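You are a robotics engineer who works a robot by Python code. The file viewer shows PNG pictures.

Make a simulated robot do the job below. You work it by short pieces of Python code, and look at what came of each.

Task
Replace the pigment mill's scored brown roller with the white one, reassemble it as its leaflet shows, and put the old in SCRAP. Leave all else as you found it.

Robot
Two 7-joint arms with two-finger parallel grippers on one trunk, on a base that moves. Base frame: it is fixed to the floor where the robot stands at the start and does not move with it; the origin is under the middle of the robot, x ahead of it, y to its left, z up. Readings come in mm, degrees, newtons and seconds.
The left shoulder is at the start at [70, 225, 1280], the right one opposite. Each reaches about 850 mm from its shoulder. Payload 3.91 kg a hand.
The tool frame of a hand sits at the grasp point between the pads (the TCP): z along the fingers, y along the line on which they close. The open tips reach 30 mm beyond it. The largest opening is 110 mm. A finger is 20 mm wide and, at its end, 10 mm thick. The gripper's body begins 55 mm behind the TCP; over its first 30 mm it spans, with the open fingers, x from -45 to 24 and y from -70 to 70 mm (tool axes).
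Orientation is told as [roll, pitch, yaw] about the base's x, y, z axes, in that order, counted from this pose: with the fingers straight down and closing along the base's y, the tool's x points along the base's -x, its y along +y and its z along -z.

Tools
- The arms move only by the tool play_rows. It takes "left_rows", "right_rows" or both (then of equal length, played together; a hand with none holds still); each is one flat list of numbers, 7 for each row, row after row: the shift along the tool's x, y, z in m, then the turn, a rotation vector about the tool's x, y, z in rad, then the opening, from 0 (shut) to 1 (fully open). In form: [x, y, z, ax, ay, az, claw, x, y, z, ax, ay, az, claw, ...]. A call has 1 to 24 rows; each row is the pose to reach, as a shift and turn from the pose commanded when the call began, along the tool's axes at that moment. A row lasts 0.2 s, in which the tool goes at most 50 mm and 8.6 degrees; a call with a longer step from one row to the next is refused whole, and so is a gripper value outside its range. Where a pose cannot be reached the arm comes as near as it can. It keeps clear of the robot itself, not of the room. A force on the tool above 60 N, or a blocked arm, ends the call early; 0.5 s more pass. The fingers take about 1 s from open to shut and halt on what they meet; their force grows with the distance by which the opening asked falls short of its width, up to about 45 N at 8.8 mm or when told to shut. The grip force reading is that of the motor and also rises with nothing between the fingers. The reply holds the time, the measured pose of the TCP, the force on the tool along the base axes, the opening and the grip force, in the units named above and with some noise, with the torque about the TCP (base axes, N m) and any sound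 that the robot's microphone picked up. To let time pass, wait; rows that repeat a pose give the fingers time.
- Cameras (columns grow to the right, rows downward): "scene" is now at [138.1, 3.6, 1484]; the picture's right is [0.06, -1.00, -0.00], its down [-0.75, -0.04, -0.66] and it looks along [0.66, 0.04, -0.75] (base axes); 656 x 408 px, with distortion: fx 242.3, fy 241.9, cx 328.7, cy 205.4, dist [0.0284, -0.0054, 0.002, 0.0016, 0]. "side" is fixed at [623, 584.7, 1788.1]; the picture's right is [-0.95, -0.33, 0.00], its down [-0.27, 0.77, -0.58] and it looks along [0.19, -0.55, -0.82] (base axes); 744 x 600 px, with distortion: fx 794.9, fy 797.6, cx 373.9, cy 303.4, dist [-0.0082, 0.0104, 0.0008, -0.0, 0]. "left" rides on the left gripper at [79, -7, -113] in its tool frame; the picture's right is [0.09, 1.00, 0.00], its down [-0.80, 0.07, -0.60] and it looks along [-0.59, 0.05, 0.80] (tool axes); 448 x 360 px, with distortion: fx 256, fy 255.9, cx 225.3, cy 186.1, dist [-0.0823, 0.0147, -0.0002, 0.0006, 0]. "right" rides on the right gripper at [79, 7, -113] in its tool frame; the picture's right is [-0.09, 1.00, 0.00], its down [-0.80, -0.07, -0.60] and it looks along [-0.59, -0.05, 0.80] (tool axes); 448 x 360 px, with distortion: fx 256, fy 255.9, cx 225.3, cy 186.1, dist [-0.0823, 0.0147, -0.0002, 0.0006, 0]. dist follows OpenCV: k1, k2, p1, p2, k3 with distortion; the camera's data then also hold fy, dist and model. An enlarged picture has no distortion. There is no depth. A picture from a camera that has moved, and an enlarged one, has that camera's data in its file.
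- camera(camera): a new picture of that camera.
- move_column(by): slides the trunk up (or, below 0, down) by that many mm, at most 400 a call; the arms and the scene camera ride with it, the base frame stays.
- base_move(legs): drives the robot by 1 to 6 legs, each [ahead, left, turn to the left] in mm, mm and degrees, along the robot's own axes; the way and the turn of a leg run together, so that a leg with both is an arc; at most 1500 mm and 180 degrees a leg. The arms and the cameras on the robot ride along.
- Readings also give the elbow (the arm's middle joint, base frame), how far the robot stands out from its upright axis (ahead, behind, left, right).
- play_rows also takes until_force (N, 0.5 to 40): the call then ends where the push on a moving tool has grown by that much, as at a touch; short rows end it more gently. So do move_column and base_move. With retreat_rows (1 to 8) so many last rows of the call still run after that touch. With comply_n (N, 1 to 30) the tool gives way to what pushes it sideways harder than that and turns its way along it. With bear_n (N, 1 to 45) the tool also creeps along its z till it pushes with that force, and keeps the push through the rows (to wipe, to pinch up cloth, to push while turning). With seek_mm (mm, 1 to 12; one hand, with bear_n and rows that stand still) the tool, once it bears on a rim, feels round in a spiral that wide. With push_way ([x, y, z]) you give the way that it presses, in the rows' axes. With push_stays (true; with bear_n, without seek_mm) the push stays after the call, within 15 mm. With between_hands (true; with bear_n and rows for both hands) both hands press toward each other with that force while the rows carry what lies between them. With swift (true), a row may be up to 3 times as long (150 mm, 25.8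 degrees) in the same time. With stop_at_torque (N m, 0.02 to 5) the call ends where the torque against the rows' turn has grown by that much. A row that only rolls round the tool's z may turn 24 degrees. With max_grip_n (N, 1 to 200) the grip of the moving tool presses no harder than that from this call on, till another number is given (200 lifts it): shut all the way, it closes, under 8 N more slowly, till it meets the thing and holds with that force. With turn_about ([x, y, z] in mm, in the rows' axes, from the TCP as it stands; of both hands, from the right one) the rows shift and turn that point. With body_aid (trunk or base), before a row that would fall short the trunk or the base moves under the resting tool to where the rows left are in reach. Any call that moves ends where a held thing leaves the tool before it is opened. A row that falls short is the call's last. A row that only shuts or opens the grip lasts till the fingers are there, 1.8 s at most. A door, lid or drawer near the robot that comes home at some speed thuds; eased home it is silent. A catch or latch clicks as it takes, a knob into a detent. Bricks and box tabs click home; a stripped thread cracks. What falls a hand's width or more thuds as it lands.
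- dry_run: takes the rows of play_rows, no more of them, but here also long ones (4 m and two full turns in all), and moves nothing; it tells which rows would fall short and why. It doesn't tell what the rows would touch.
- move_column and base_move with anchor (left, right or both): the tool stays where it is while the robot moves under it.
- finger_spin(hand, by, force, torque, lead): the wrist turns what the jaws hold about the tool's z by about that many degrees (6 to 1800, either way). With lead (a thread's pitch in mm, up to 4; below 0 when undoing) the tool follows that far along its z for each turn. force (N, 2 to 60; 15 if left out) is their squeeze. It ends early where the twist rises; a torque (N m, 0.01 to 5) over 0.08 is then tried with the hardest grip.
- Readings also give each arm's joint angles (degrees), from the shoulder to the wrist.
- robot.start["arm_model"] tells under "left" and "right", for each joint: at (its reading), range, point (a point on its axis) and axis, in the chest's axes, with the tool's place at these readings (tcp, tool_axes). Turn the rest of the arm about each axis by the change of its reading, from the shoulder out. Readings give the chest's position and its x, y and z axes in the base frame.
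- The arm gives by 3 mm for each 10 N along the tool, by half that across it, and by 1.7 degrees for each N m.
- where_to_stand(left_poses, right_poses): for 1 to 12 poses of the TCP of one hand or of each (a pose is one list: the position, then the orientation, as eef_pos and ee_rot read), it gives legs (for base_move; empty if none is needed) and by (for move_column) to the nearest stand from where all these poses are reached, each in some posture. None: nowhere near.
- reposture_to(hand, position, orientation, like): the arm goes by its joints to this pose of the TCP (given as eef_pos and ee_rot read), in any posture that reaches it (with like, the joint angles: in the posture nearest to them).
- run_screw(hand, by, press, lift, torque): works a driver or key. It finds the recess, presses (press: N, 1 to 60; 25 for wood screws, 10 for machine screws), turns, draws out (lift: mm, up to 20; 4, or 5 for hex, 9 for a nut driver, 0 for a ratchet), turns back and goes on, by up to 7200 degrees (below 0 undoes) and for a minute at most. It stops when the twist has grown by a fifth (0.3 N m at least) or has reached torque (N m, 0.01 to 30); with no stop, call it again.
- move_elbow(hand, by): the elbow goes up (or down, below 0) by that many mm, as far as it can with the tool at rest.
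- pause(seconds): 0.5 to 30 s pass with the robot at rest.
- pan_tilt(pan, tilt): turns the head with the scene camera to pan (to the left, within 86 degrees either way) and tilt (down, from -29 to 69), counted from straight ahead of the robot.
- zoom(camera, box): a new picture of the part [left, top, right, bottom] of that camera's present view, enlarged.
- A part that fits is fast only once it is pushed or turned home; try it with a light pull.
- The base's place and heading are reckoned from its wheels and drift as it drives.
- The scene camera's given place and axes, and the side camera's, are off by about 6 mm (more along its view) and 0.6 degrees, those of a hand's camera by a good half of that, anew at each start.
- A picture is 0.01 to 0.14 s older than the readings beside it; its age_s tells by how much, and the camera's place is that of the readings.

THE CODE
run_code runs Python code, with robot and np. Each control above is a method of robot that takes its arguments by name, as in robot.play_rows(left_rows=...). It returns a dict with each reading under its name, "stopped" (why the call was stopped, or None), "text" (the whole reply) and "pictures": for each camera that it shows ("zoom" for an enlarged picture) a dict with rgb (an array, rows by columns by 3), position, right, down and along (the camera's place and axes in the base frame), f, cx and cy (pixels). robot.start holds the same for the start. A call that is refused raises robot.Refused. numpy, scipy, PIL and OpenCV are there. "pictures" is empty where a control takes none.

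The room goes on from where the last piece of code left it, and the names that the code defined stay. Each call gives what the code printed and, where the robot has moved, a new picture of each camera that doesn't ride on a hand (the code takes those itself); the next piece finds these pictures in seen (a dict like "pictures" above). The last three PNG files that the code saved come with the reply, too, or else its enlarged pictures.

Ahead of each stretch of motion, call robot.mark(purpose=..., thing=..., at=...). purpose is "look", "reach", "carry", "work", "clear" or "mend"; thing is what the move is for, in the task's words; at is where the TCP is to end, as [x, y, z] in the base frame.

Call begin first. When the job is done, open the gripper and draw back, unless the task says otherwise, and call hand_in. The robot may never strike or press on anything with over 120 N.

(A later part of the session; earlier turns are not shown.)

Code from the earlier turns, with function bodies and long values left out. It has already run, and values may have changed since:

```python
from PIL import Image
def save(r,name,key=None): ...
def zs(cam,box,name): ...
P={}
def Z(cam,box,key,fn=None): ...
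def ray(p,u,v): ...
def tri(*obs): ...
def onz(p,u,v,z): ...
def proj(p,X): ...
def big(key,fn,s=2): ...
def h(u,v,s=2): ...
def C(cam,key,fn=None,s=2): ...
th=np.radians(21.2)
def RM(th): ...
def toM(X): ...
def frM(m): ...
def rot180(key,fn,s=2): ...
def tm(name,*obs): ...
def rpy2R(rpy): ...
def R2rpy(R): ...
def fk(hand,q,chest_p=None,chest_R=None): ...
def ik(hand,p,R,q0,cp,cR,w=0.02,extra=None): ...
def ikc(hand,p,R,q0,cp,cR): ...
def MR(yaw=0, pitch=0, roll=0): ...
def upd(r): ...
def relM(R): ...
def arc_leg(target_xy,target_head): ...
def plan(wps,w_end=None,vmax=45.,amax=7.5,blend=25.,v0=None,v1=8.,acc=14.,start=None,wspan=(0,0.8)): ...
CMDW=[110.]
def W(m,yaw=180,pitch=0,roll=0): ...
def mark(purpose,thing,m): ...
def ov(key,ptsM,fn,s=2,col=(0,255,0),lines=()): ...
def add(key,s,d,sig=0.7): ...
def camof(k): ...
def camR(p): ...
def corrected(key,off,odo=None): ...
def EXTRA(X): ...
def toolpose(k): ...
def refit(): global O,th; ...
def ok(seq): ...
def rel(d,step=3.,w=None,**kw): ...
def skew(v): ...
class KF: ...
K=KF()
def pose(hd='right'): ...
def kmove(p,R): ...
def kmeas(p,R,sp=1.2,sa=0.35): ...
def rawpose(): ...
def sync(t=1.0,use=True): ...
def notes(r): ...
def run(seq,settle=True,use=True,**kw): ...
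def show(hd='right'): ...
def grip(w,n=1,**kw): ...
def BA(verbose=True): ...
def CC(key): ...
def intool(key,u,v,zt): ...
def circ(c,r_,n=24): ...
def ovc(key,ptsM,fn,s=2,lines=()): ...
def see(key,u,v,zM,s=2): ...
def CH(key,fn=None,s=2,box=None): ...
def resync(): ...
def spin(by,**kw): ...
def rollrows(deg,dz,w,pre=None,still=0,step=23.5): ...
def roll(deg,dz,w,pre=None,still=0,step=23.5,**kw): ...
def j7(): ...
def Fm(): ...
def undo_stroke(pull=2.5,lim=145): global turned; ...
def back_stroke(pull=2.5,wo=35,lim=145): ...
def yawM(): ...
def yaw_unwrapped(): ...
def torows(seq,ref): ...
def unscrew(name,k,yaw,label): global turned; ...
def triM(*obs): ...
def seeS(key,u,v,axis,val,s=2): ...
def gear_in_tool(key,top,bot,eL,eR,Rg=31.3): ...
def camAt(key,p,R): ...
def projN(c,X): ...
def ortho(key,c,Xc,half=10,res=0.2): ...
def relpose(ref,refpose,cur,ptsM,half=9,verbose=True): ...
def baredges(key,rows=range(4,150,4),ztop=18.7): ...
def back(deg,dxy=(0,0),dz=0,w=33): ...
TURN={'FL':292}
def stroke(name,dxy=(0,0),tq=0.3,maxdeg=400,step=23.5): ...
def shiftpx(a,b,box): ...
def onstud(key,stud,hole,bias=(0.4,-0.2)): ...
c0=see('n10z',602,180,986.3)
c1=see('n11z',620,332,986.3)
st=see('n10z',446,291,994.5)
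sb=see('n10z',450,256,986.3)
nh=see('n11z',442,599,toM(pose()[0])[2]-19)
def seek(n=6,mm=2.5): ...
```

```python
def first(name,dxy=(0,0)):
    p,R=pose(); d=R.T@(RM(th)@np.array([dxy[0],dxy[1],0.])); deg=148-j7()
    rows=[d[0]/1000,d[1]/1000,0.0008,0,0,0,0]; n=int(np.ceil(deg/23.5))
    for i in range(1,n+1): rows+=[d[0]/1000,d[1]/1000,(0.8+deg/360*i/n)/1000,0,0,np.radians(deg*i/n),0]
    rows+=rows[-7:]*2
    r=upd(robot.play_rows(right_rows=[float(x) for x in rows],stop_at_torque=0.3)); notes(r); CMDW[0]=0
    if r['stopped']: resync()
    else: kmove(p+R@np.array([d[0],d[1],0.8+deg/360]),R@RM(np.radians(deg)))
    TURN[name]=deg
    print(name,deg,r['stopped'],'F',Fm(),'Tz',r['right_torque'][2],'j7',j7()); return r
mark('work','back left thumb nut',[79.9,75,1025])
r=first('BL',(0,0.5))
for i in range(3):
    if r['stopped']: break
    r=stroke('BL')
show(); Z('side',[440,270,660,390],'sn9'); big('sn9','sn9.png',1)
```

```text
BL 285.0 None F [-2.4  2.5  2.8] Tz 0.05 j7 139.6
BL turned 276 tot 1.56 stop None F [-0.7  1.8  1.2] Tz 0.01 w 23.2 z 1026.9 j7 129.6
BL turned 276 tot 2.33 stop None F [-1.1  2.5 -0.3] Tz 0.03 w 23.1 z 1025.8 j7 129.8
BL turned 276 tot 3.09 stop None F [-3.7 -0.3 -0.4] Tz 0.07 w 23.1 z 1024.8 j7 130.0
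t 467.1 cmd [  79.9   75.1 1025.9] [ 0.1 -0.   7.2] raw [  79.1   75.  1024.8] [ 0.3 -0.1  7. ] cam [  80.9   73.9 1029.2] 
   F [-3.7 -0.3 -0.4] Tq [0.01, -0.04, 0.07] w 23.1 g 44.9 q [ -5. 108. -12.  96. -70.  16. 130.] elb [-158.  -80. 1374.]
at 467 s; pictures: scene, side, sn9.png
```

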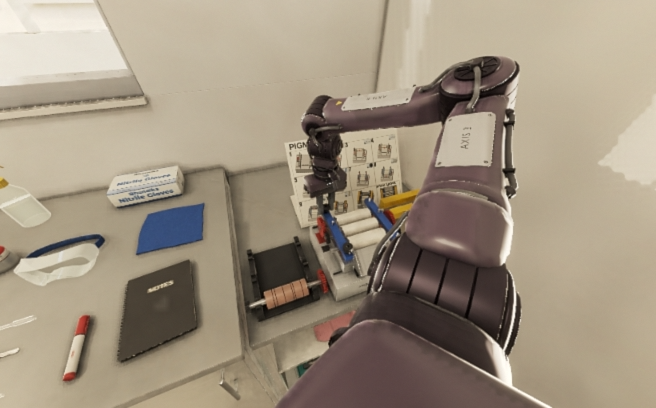

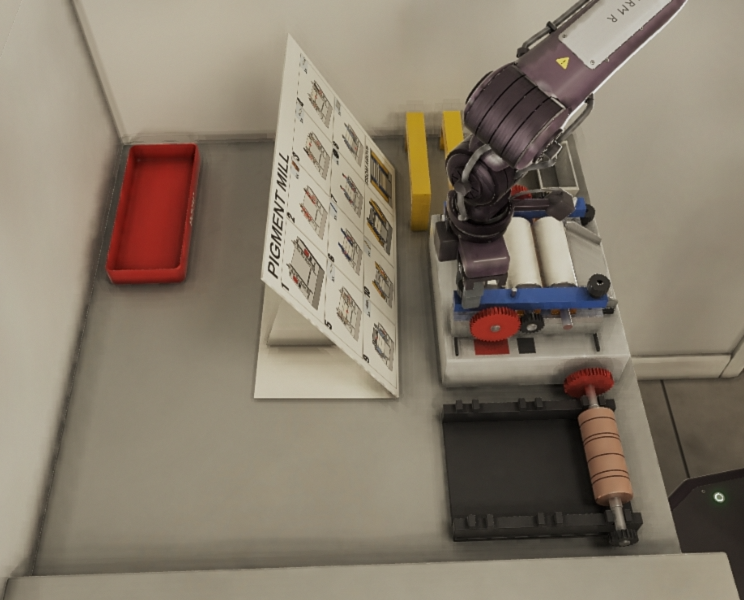

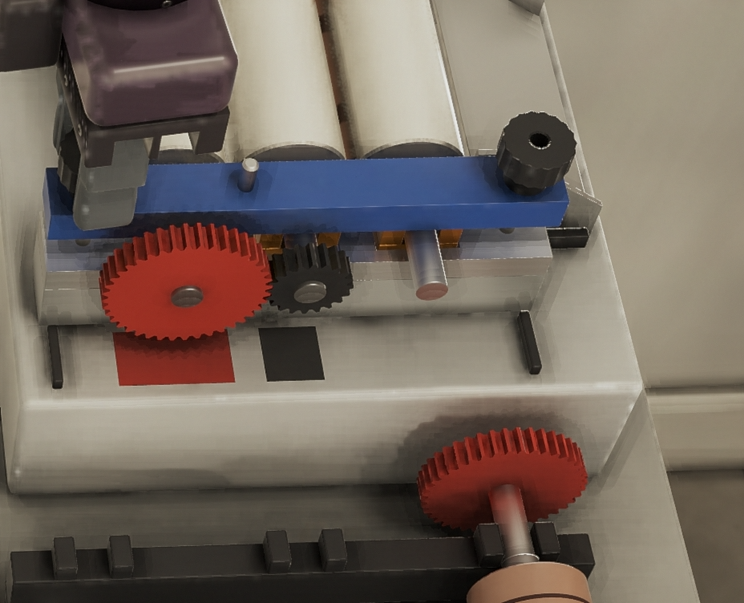

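```python
r=stroke('BL',step=17,tq=0.25)
if not r['stopped']: r=stroke('BL',step=8,tq=0.25)
print([l for l in r['text'].split('\n') if not l.startswith(('left','robot','stands','chest','head','trunk','right joints'))])
show(); Z('side',[440,270,660,390],'sn10'); big('sn10','sn10.png',1)
```

```text
BL turned 276 tot 3.86 stop None F [-2.  -1.2 -0.2] Tz 0.02 w 23.4 z 1023.4 j7 129.9
NOTE ['stopped in row 16 (right hand): the torque grew by the amount asked; the commanded pose is now the measured one']
BL turned 112 tot 4.17 stop stopped in row 16 (right hand): the torque grew by the amount asked; the commanded pose is now the measured one F [-2.6 -0.4 -0.2] Tz -0.14 w 23.1 z 1024.0 j7 -30.0
['t: 484.7', 'right_eef_pos: [702.7, -12.6, 1024.0]', 'right_ee_rot: [-0.2, -0.4, -168.6]', 'right_force: [-2.3, -1.3, -0.2]', 'right_torque: [0.31, 0.17, -0.14]', 'right_width: 23.1', 'right_grasp_force: 44.8', 'right_joint angles: [-9.4, 115.8, -16.3, 97.9, -60.1, 22.0, -30.0]', 'right_elbow: [527.1, -215.6, 1410.1]', 'stopped in row 16 (right hand): the torque grew by the amount asked; the commanded pose is now the measured one']
t 484.7 cmd [  79.2   74.6 1023.3] [ -0.1  -0.1 171.5] raw [  78.1   74.2 1024. ] [ -0.2  -0.4 171.5] cam [  78.9   74.  1022.5] 
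   F [-2.6 -0.4 -0.2] Tq [0.35, 0.05, -0.14] w 23.1 g 44.8 q [ -9. 116. -16.  98. -60.  22. -30.] elb [-156.  -57. 1410.]
at 485 s; pictures: scene, side, sn10.png
```

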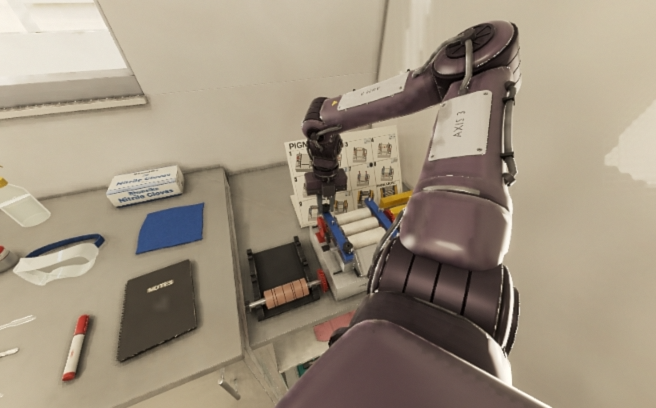

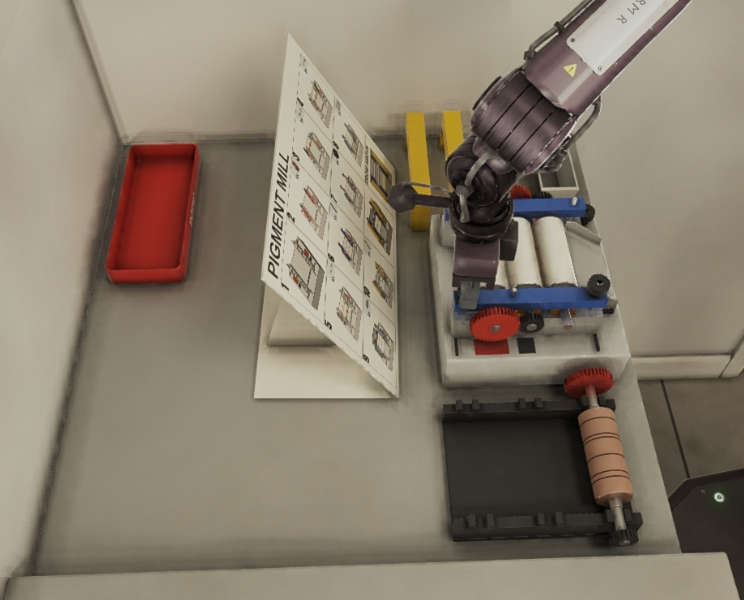

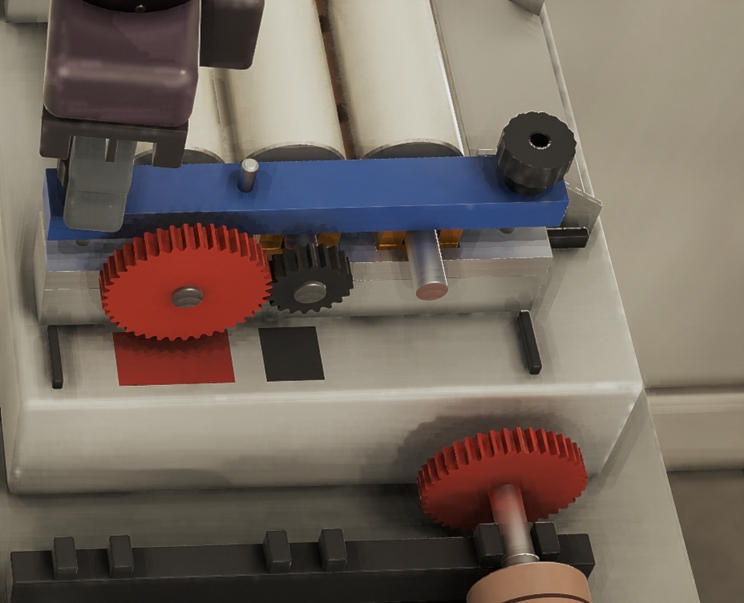

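```python
Z('scene',[280,120,410,235],'scL'); big('scL','scL.png',2)
Z('side',[255,120,405,400],'sdL'); im=Image.fromarray(P['sdL']['rgb']).rotate(-90,expand=True); im.resize((im.width*2,im.height*2),Image.BICUBIC).save('sdL.png')
CH('n13','n13.png',2)
```

```text
at 485 s; pictures: scL.png, sdL.png, n13.png
```

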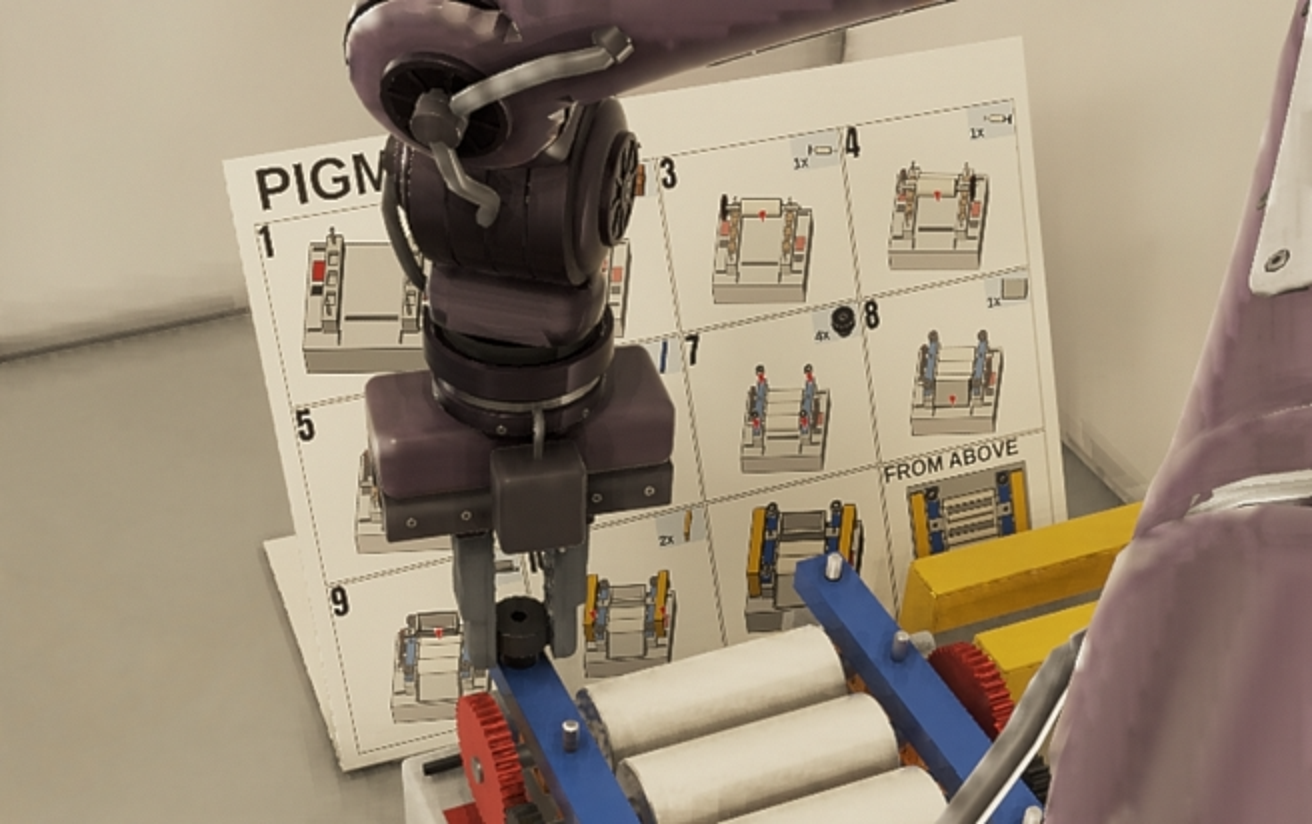

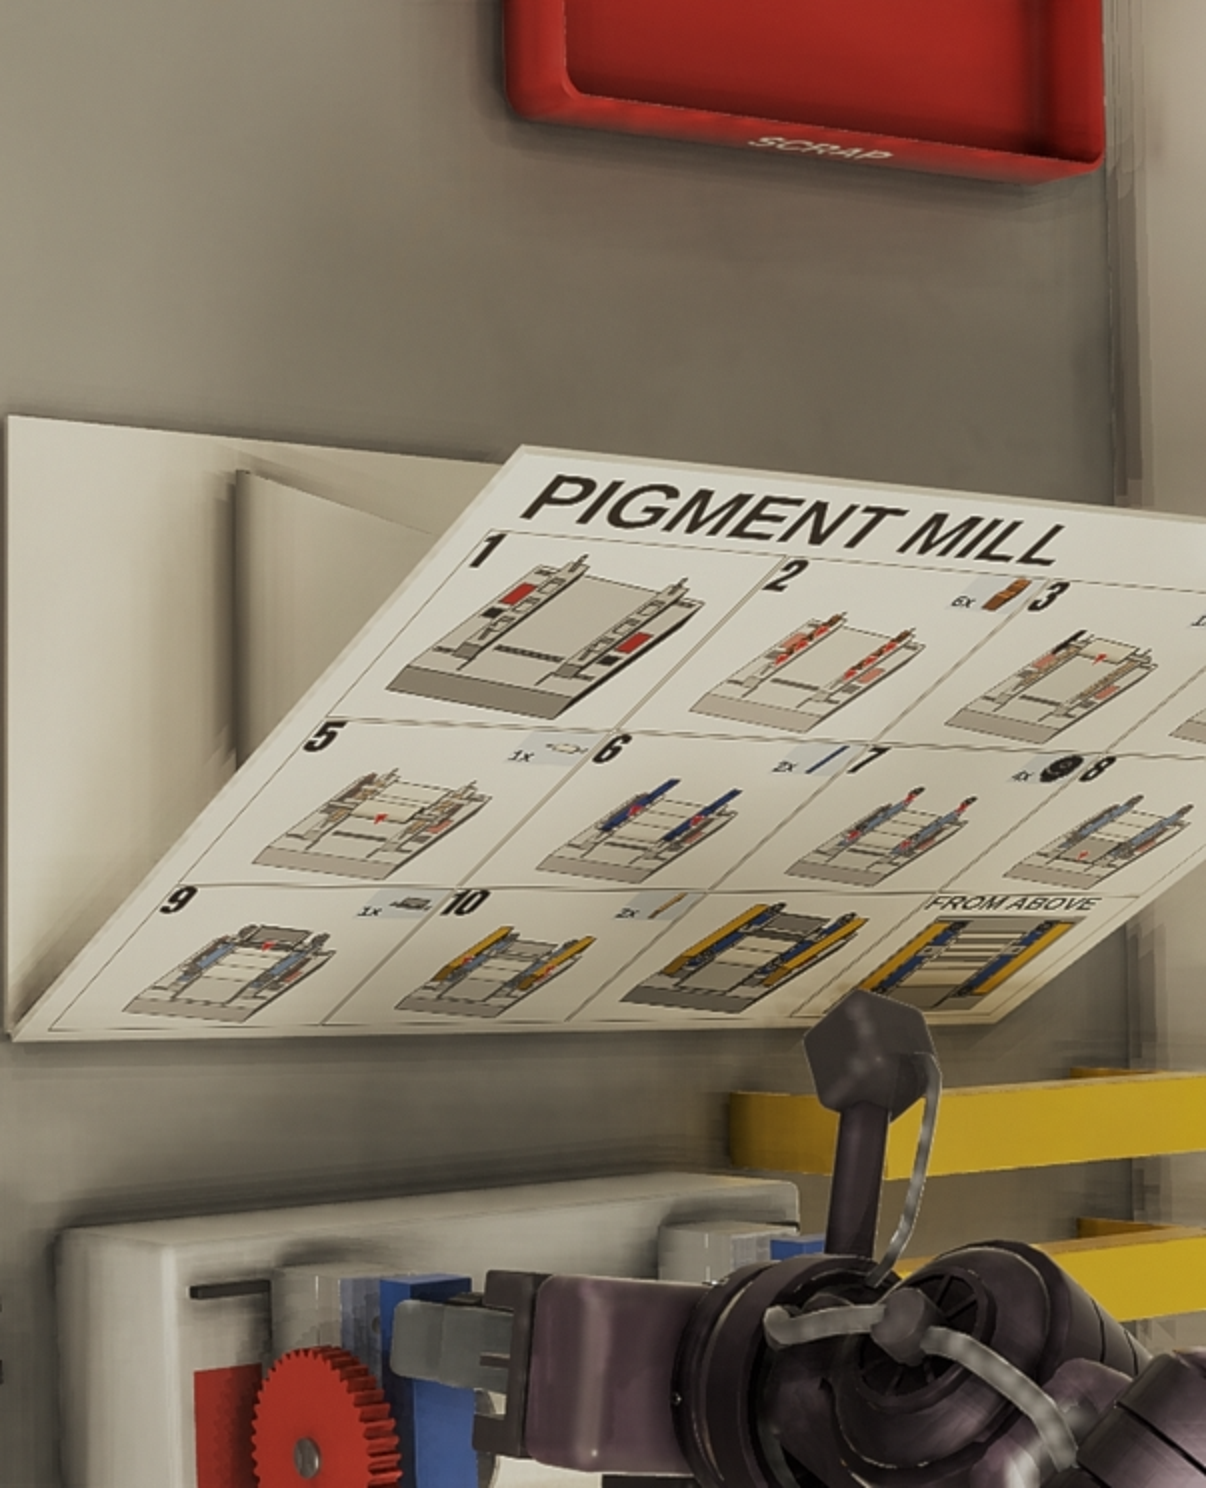

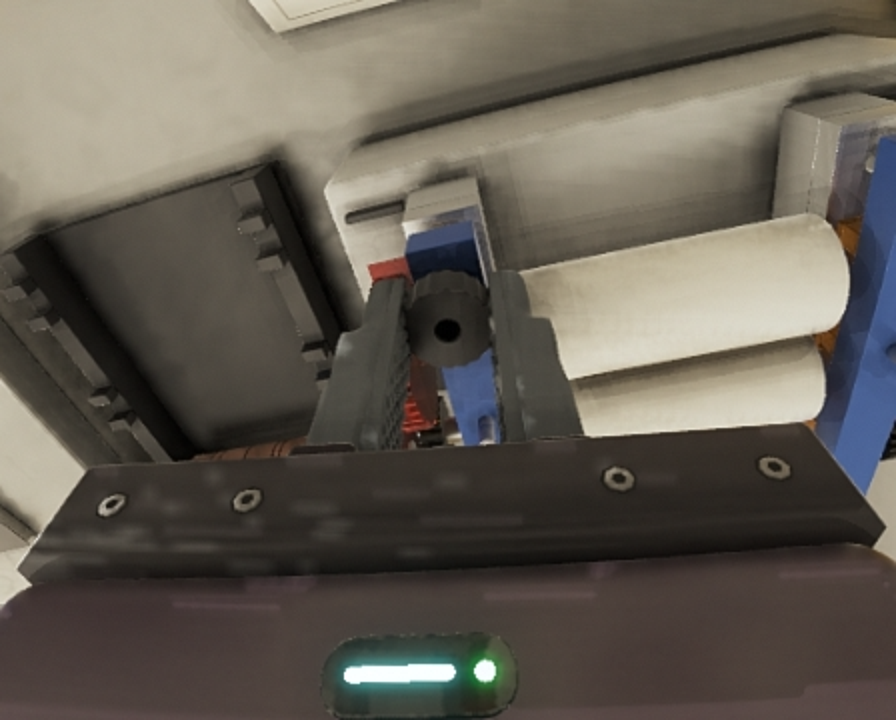

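```python
def snug(name,deg=30,tq=0.5,step=2.0,pre=None):
    y0=yawM(); q0=j7()
    r=roll(-deg,-deg/360,0,pre=pre,still=1,step=step,stop_at_torque=tq)
    t=(y0-yawM()+90)%360-90; TURN[name]+=t
    print(name,'snug',round(t,1),'tot',round(TURN[name]/360,2),r['stopped'],'Tq',r['right_torque'],'F',r['right_force'],'w',r['right_width']); return r
CH('n14a',None,2,box=[165,85,285,181])
r=snug('BL',30,0.55)
CH('n14z','n14z.png',2,box=[165,85,285,181]); big('n14a','n14a.png',2)
```

```text
BL snug 30.0 tot 4.25 None Tq [-0.04, 0.18, 0.31] F [1.3, -0.6, 0.6] w 23.1
at 489 s; pictures: scene, side, n14z.png, n14a.png
```

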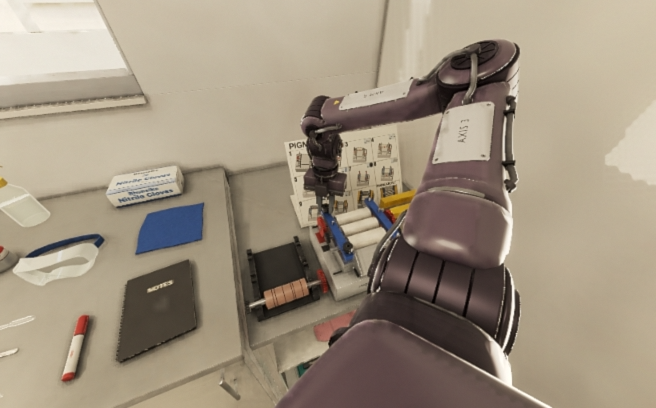

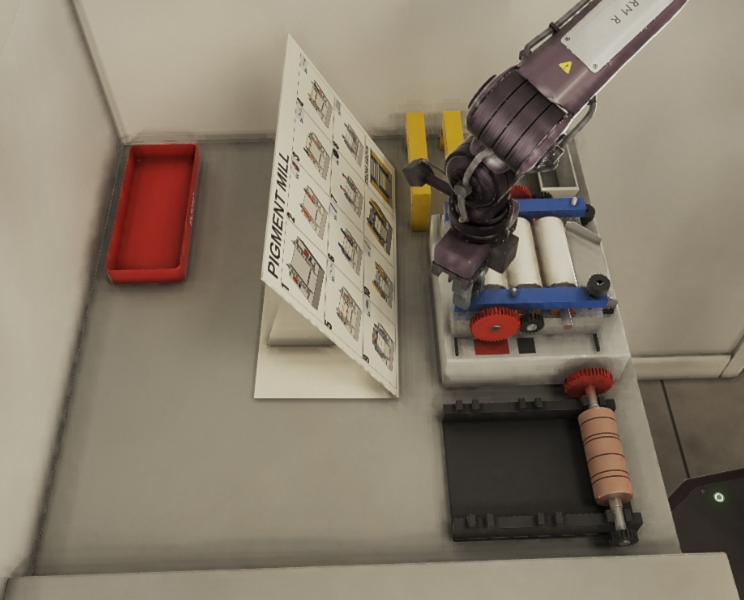

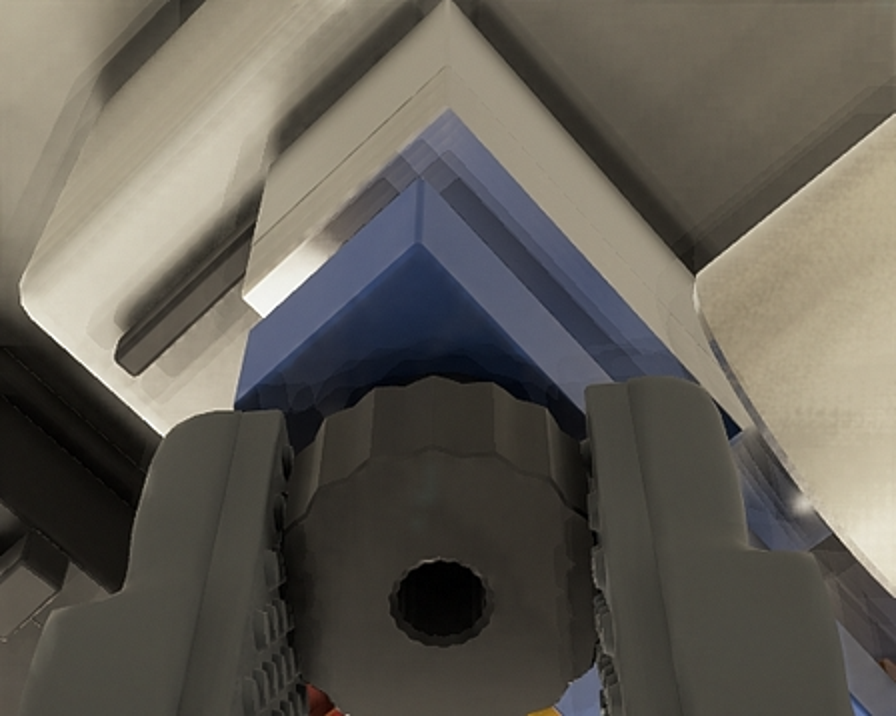

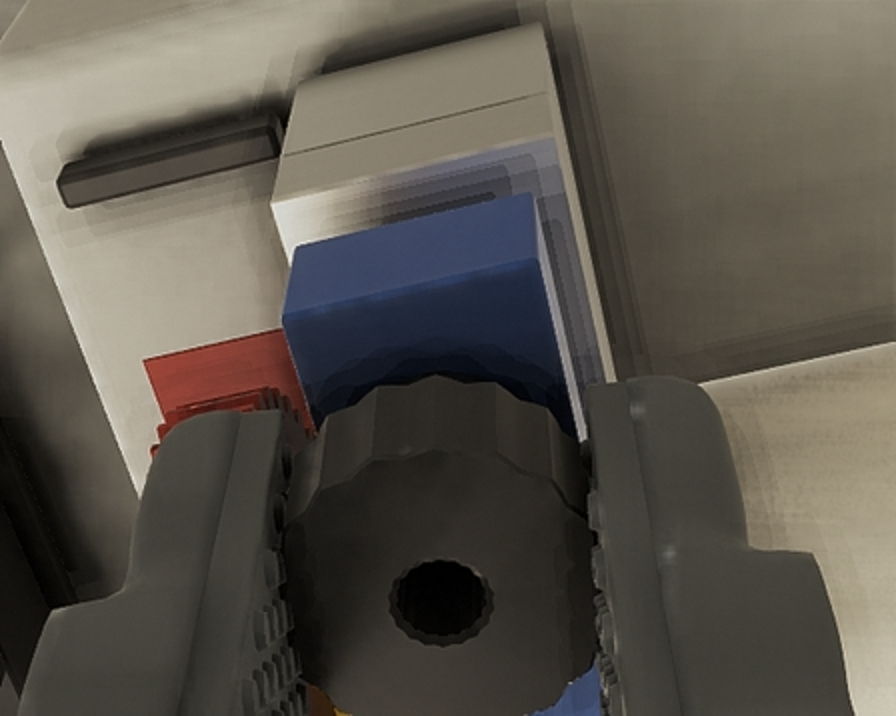

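```python
r=snug('BL',36,0.17,step=3.0)
print([l for l in r['text'].split('\n') if not l.startswith(('left','robot','stands','chest','head','trunk','right joints'))])
CH('n15z','n15z.png',2,box=[165,85,285,181]); Z('side',[440,270,660,390],'sn11'); big('sn11','sn11.png',1)
print(shiftpx('sn1','sn11',(235,150,265,195)),shiftpx('sn9','sn11',(520,190,580,235)))
```

```text
NOTE ['stopped in row 9 (right hand): the torque grew by the amount asked; the commanded pose is now the measured one']
BL snug 21.6 tot 4.31 stopped in row 9 (right hand): the torque grew by the amount asked; the commanded pose is now the measured one Tq [0.22, -0.27, -0.13] F [-1.5, 1.2, 0.8] w 23.1
['t: 493.0', 'right_eef_pos: [701.5, -10.8, 1023.3]', 'right_ee_rot: [0.2, -0.6, 139.8]', 'right_force: [-1.5, 1.2, 0.8]', 'right_torque: [0.22, -0.27, -0.13]', 'right_width: 23.1', 'right_grasp_force: 45.0', 'right_joint angles: [-5.0, 108.0, -12.8, 96.0, -69.9, 16.5, 17.1]', 'right_elbow: [534.9, -236.9, 1376.4]', 'stopped in row 9 (right hand): the torque grew by the amount asked; the commanded pose is now the measured one']
(0.0, 0.4, 0.99) (-0.2, 0.0, 0.98)
at 493 s; pictures: scene, side, n15z.png, sn11.png
```

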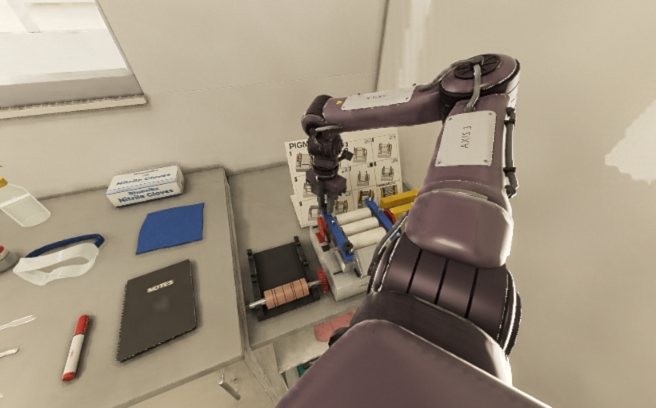

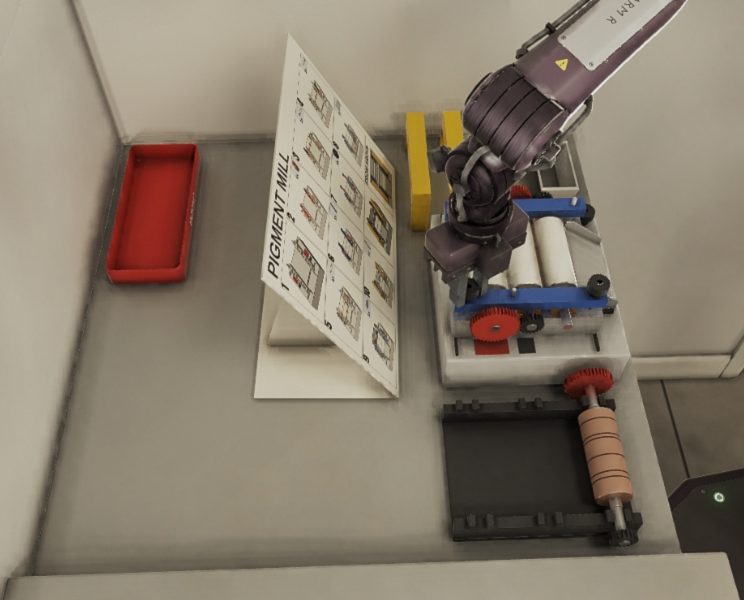

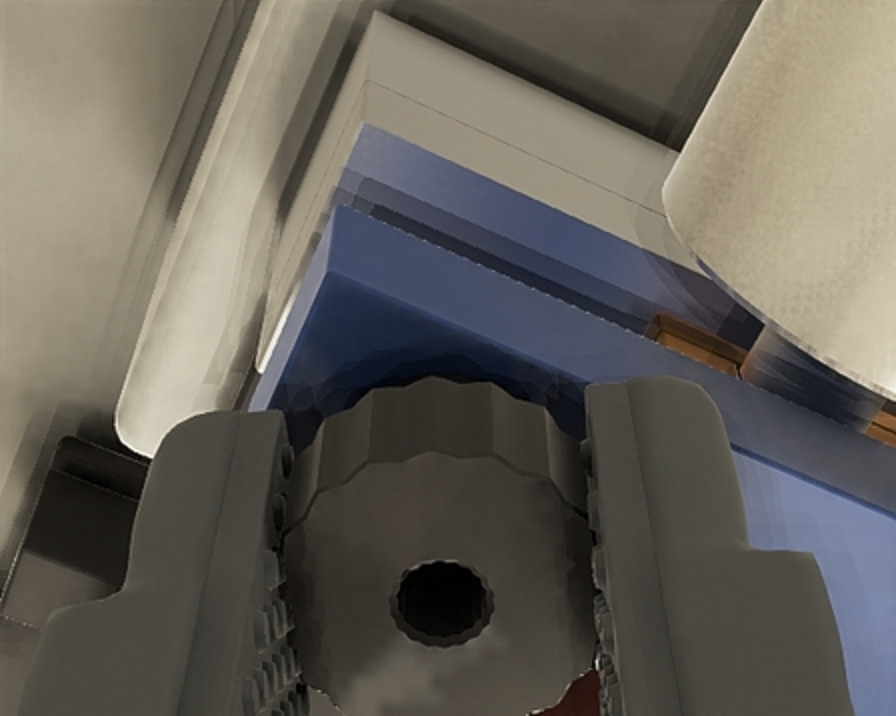

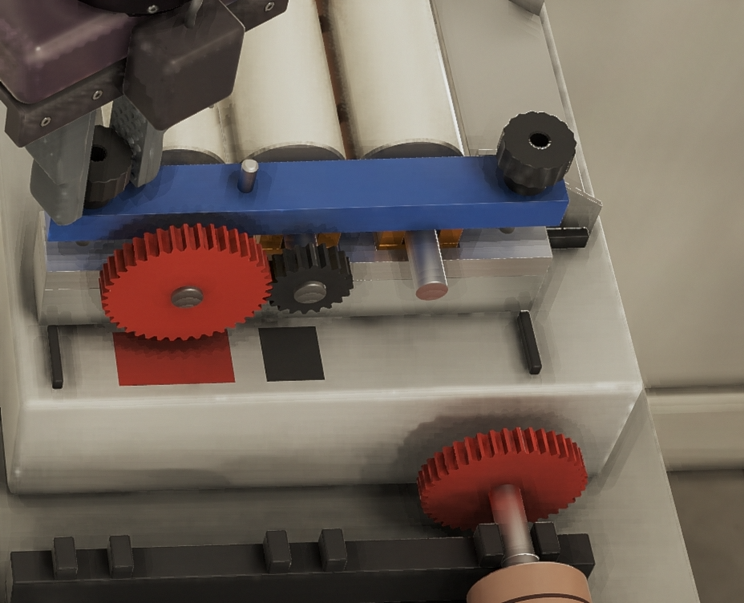

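```python
mark('clear','back left thumb nut',[79.2,74.6,1055])
grip(36)
y=yawM(); p=toM(pose()[0])
seq=plan([W([p[0],p[1],1060],y+10),W([-80.5,74.2,1060],225),W([-80.5,74.2,1024],232)],vmax=40,amax=8.2,blend=[14,14],v1=6)
print(len(seq))
if ok(seq):
    mark('reach','front left thumb nut',[-80.5,74.2,1024])
    run(seq[:-3],settle=False); r=run(seq[-3:],until_force=6); print(r['stopped'])
    show(); CH('n16z','n16z.png',2,box=[165,85,285,181])
```

```text
meanF [0.1 0.9 0.2]
17
None
t 499.5 cmd [ -80.7   73.6 1024.4] [  -0.1    0.  -127.9] raw [ -81.1   73.1 1026.4] [  -0.4    0.1 -127.8] cam [ -81.2   72.5 1024.2] 
   F [-0.1 -0.9 -0.4] Tq [-0.0, 0.02, 0.01] w 36.1 g 0.0 q [ 20. 131. -48. 135. -48.  14. -77.] elb [-249.  -87. 1468.]
at 499 s; pictures: scene, side, n16z.png
```

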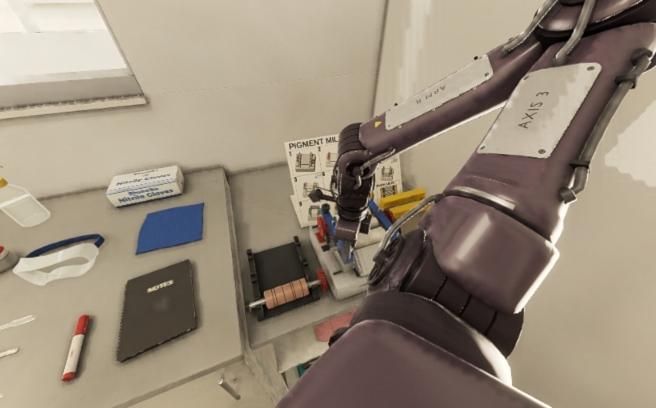

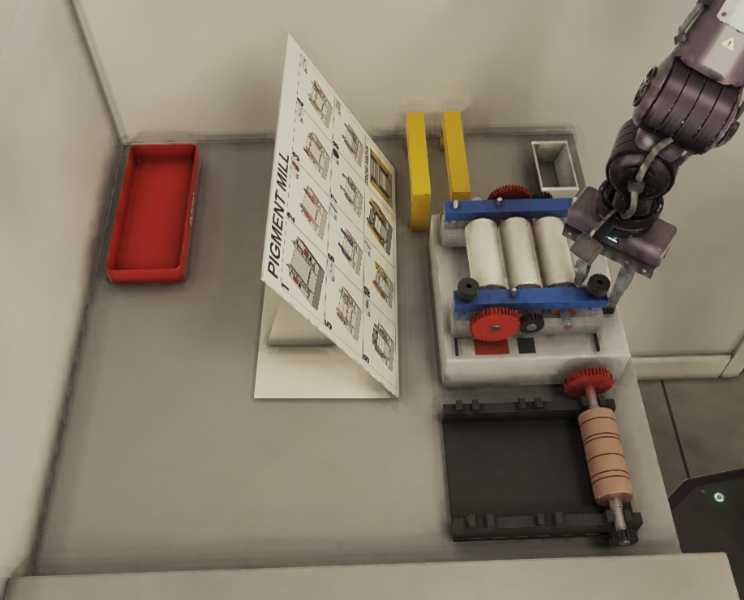

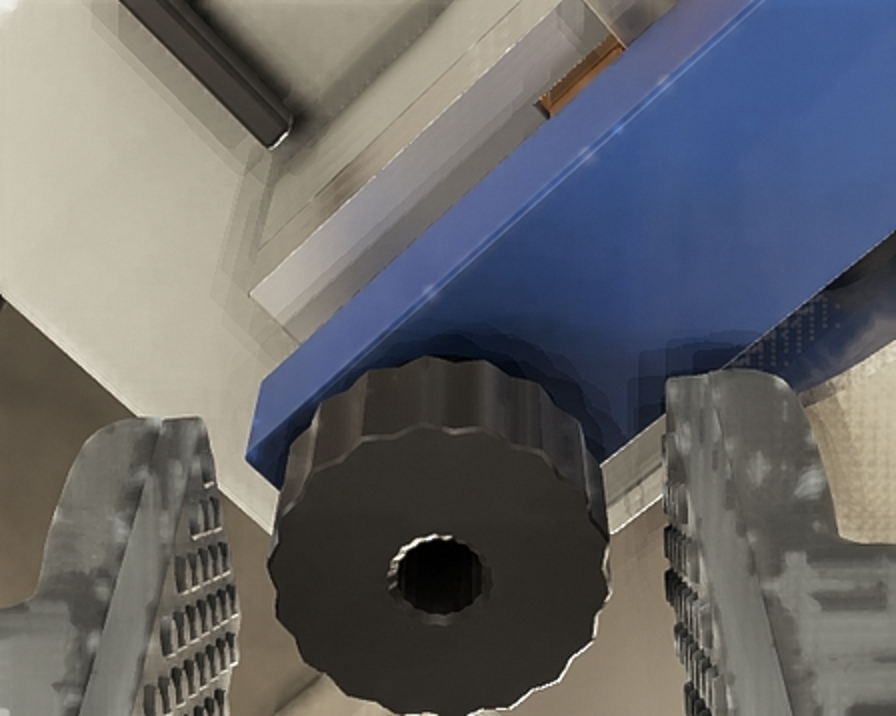

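```python
def tighten(name,dx=0,dy=0,dz=0,deg=150,tq=0.46,step=7.):
    p,R=pose(); y0=yawM()
    o=[dx/1000,dy/1000,-dz/1000]
    r=upd(robot.play_rows(right_rows=o+[0,0,0,CMDW[0]/110]+o+[0,0,0,0])); notes(r); CMDW[0]=0; kmove(p+R@np.array([dx,dy,-dz]),R)
    print('closed',r['right_width'],r['right_force'],r['right_torque'])
    return snug(name,deg,tq,step)
mark('work','front left thumb nut',[-80.5,74.2,1023.5])
r=tighten('FL',dx=1.3,dz=-0.4)
show(); CH('n17z','n17z.png',2,box=[165,85,285,181]); Z('side',[440,270,660,390],'sn12'); big('sn12','sn12.png',1)
print(shiftpx('sn1','sn12',(235,150,265,195)),shiftpx('sn1','sn12',(36,200,74,245)))
```

```text
closed 23.3 [2.1, -1.3, 0.5] [0.05, 0.14, 0.07]
NOTE ['stopped in row 2 (right hand): the torque grew by the amount asked; the commanded pose is now the measured one']
FL snug 2.9 tot 4.04 stopped in row 2 (right hand): the torque grew by the amount asked; the commanded pose is now the measured one Tq [-0.18, -0.2, -0.41] F [-1.1, -0.1, 0.5] w 23.0
t 501.5 cmd [ -80.    74.6 1025.6] [  -0.1    0.  -130.8] raw [ -80.4   75.3 1025.7] [  -0.3   -0.1 -130.8] cam [ -79.9   73.5 1025.5] 
   F [-1.1  0.3  0.5] Tq [-0.24, -0.13, -0.41] w 23.0 g 45.3 q [ 20. 130. -47. 134. -49.  14. -74.] elb [-247.  -91. 1462.]
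(0.0, 0.4, 0.99) (0.2, 7.6, 0.88)
at 502 s; pictures: scene, side, n17z.png, sn12.png
```

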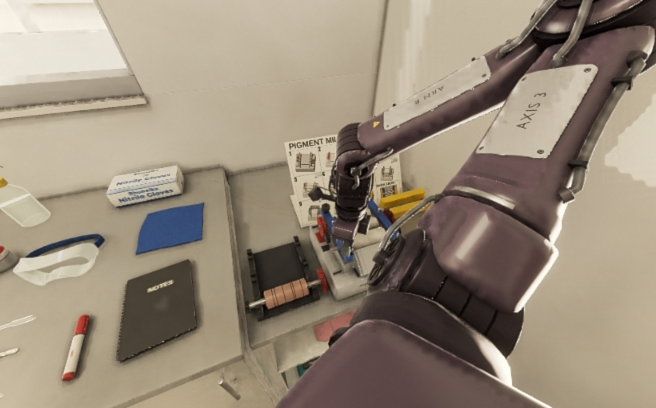

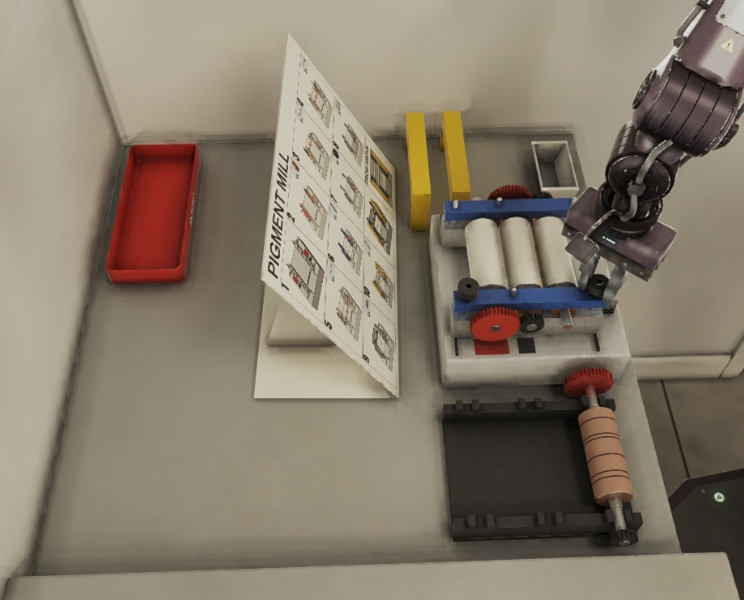

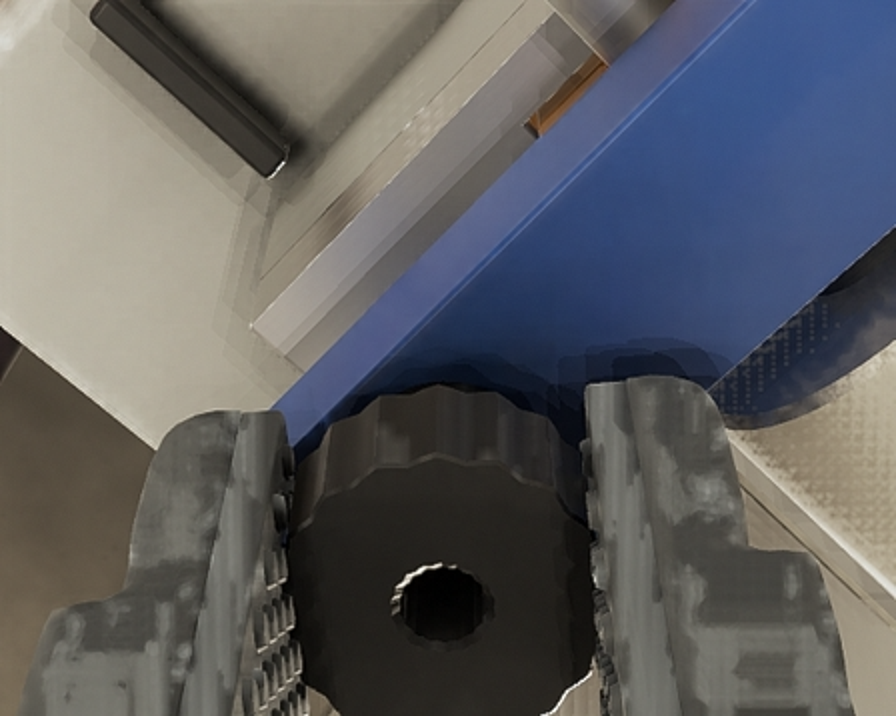

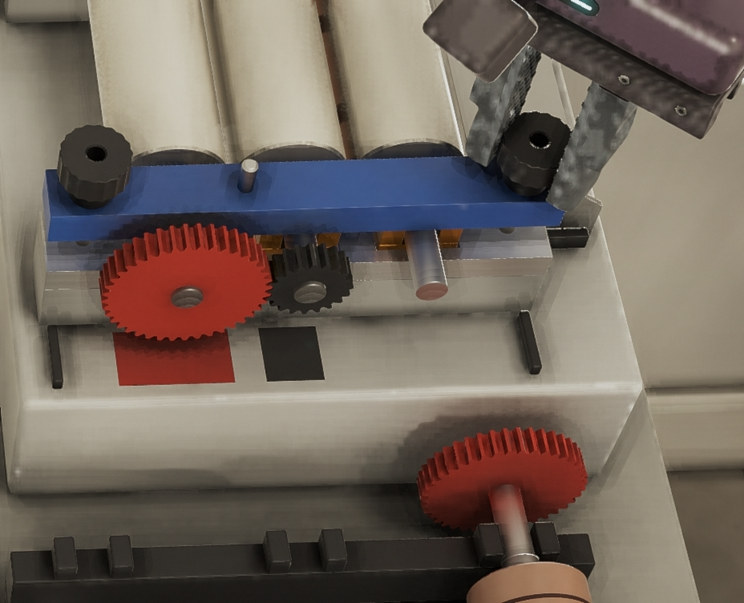

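```python
r=snug('FL',30,0.9,step=2.0)
show(); CH('n18z','n18z.png',2,box=[165,85,285,181])
```

```text
FL snug 30.0 tot 4.12 None Tq [0.11, 0.1, 0.42] F [-1.0, -0.1, -0.4] w 24.6
t 505.6 cmd [ -80.    74.6 1025.5] [  -0.1   -0.  -160.8] raw [ -80.3   75.3 1025.7] [  -0.2   -0.5 -159.3] cam [ -79.9   73.5 1025.5] 
   F [-1.   0.2 -0.4] Tq [0.14, 0.06, 0.42] w 24.6 g 45.4 q [ 23. 128. -48. 134. -52.  13. -46.] elb [-248.  -98. 1453.]
at 506 s; pictures: scene, side, n18z.png
```

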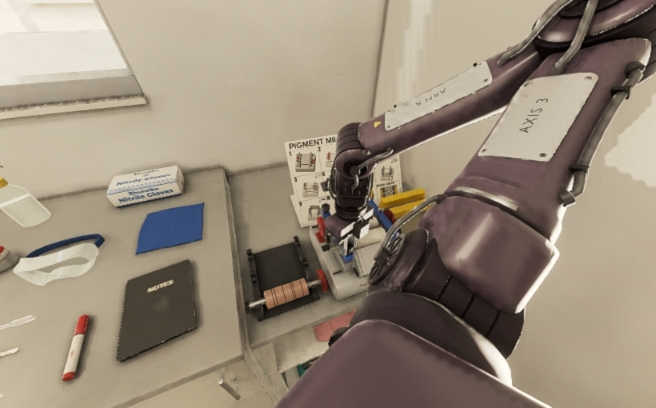

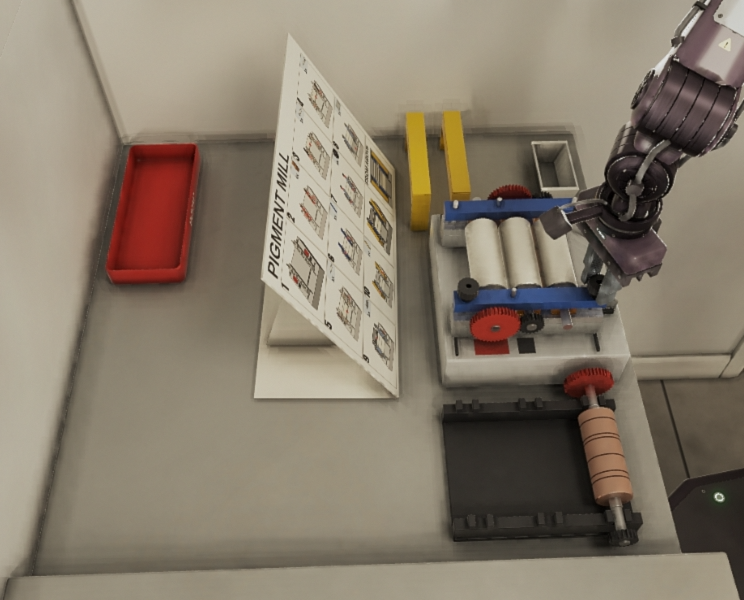

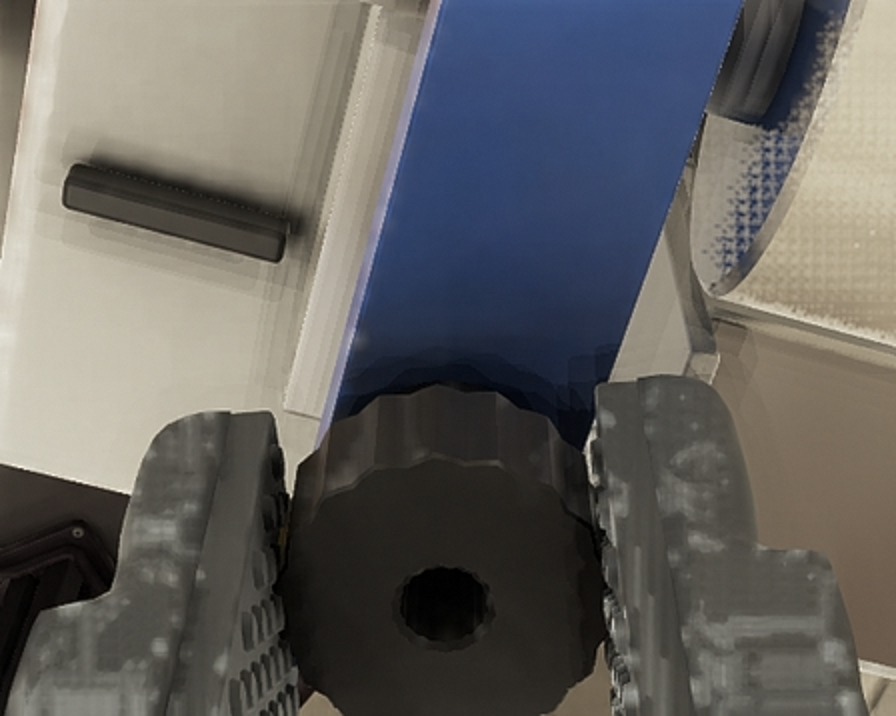

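```python
mark('clear','front left thumb nut',[-80,74.6,1055])
grip(38)
p=toM(pose()[0]); y=yawM()
seq=plan([W([p[0],p[1],1058],y),W([-113.8,-102.3,1058],180),W([-113.8,-102.3,992],180)],vmax=42,blend=[14,22])
print(len(seq))
if ok(seq):
    mark('reach','front right thumb nut',[-113.8,-102.3,956.6])
    run(seq); show(); CH('n19z','n19z.png',2,box=[165,85,285,181]); CH('n19','n19.png',2)
```

```text
meanF [-0.7  0.3 -0.1]
9
t 508.8 cmd [-113.2 -102.9  991.9] [   0.     0.  -179.8] raw [-113.9 -104.2  992.1] [   0.2    0.  -179.4] cam [-113.1 -104.5  991.3] 
   F [0.6 0.1 0.1] Tq [-0.04, -0.01, -0.02] w 37.4 g 0.1 q [ 46. 139. -88. 122. -48.  12. -63.] elb [-342. -135. 1436.]
at 509 s; pictures: scene, side, n19z.png, n19.png
```

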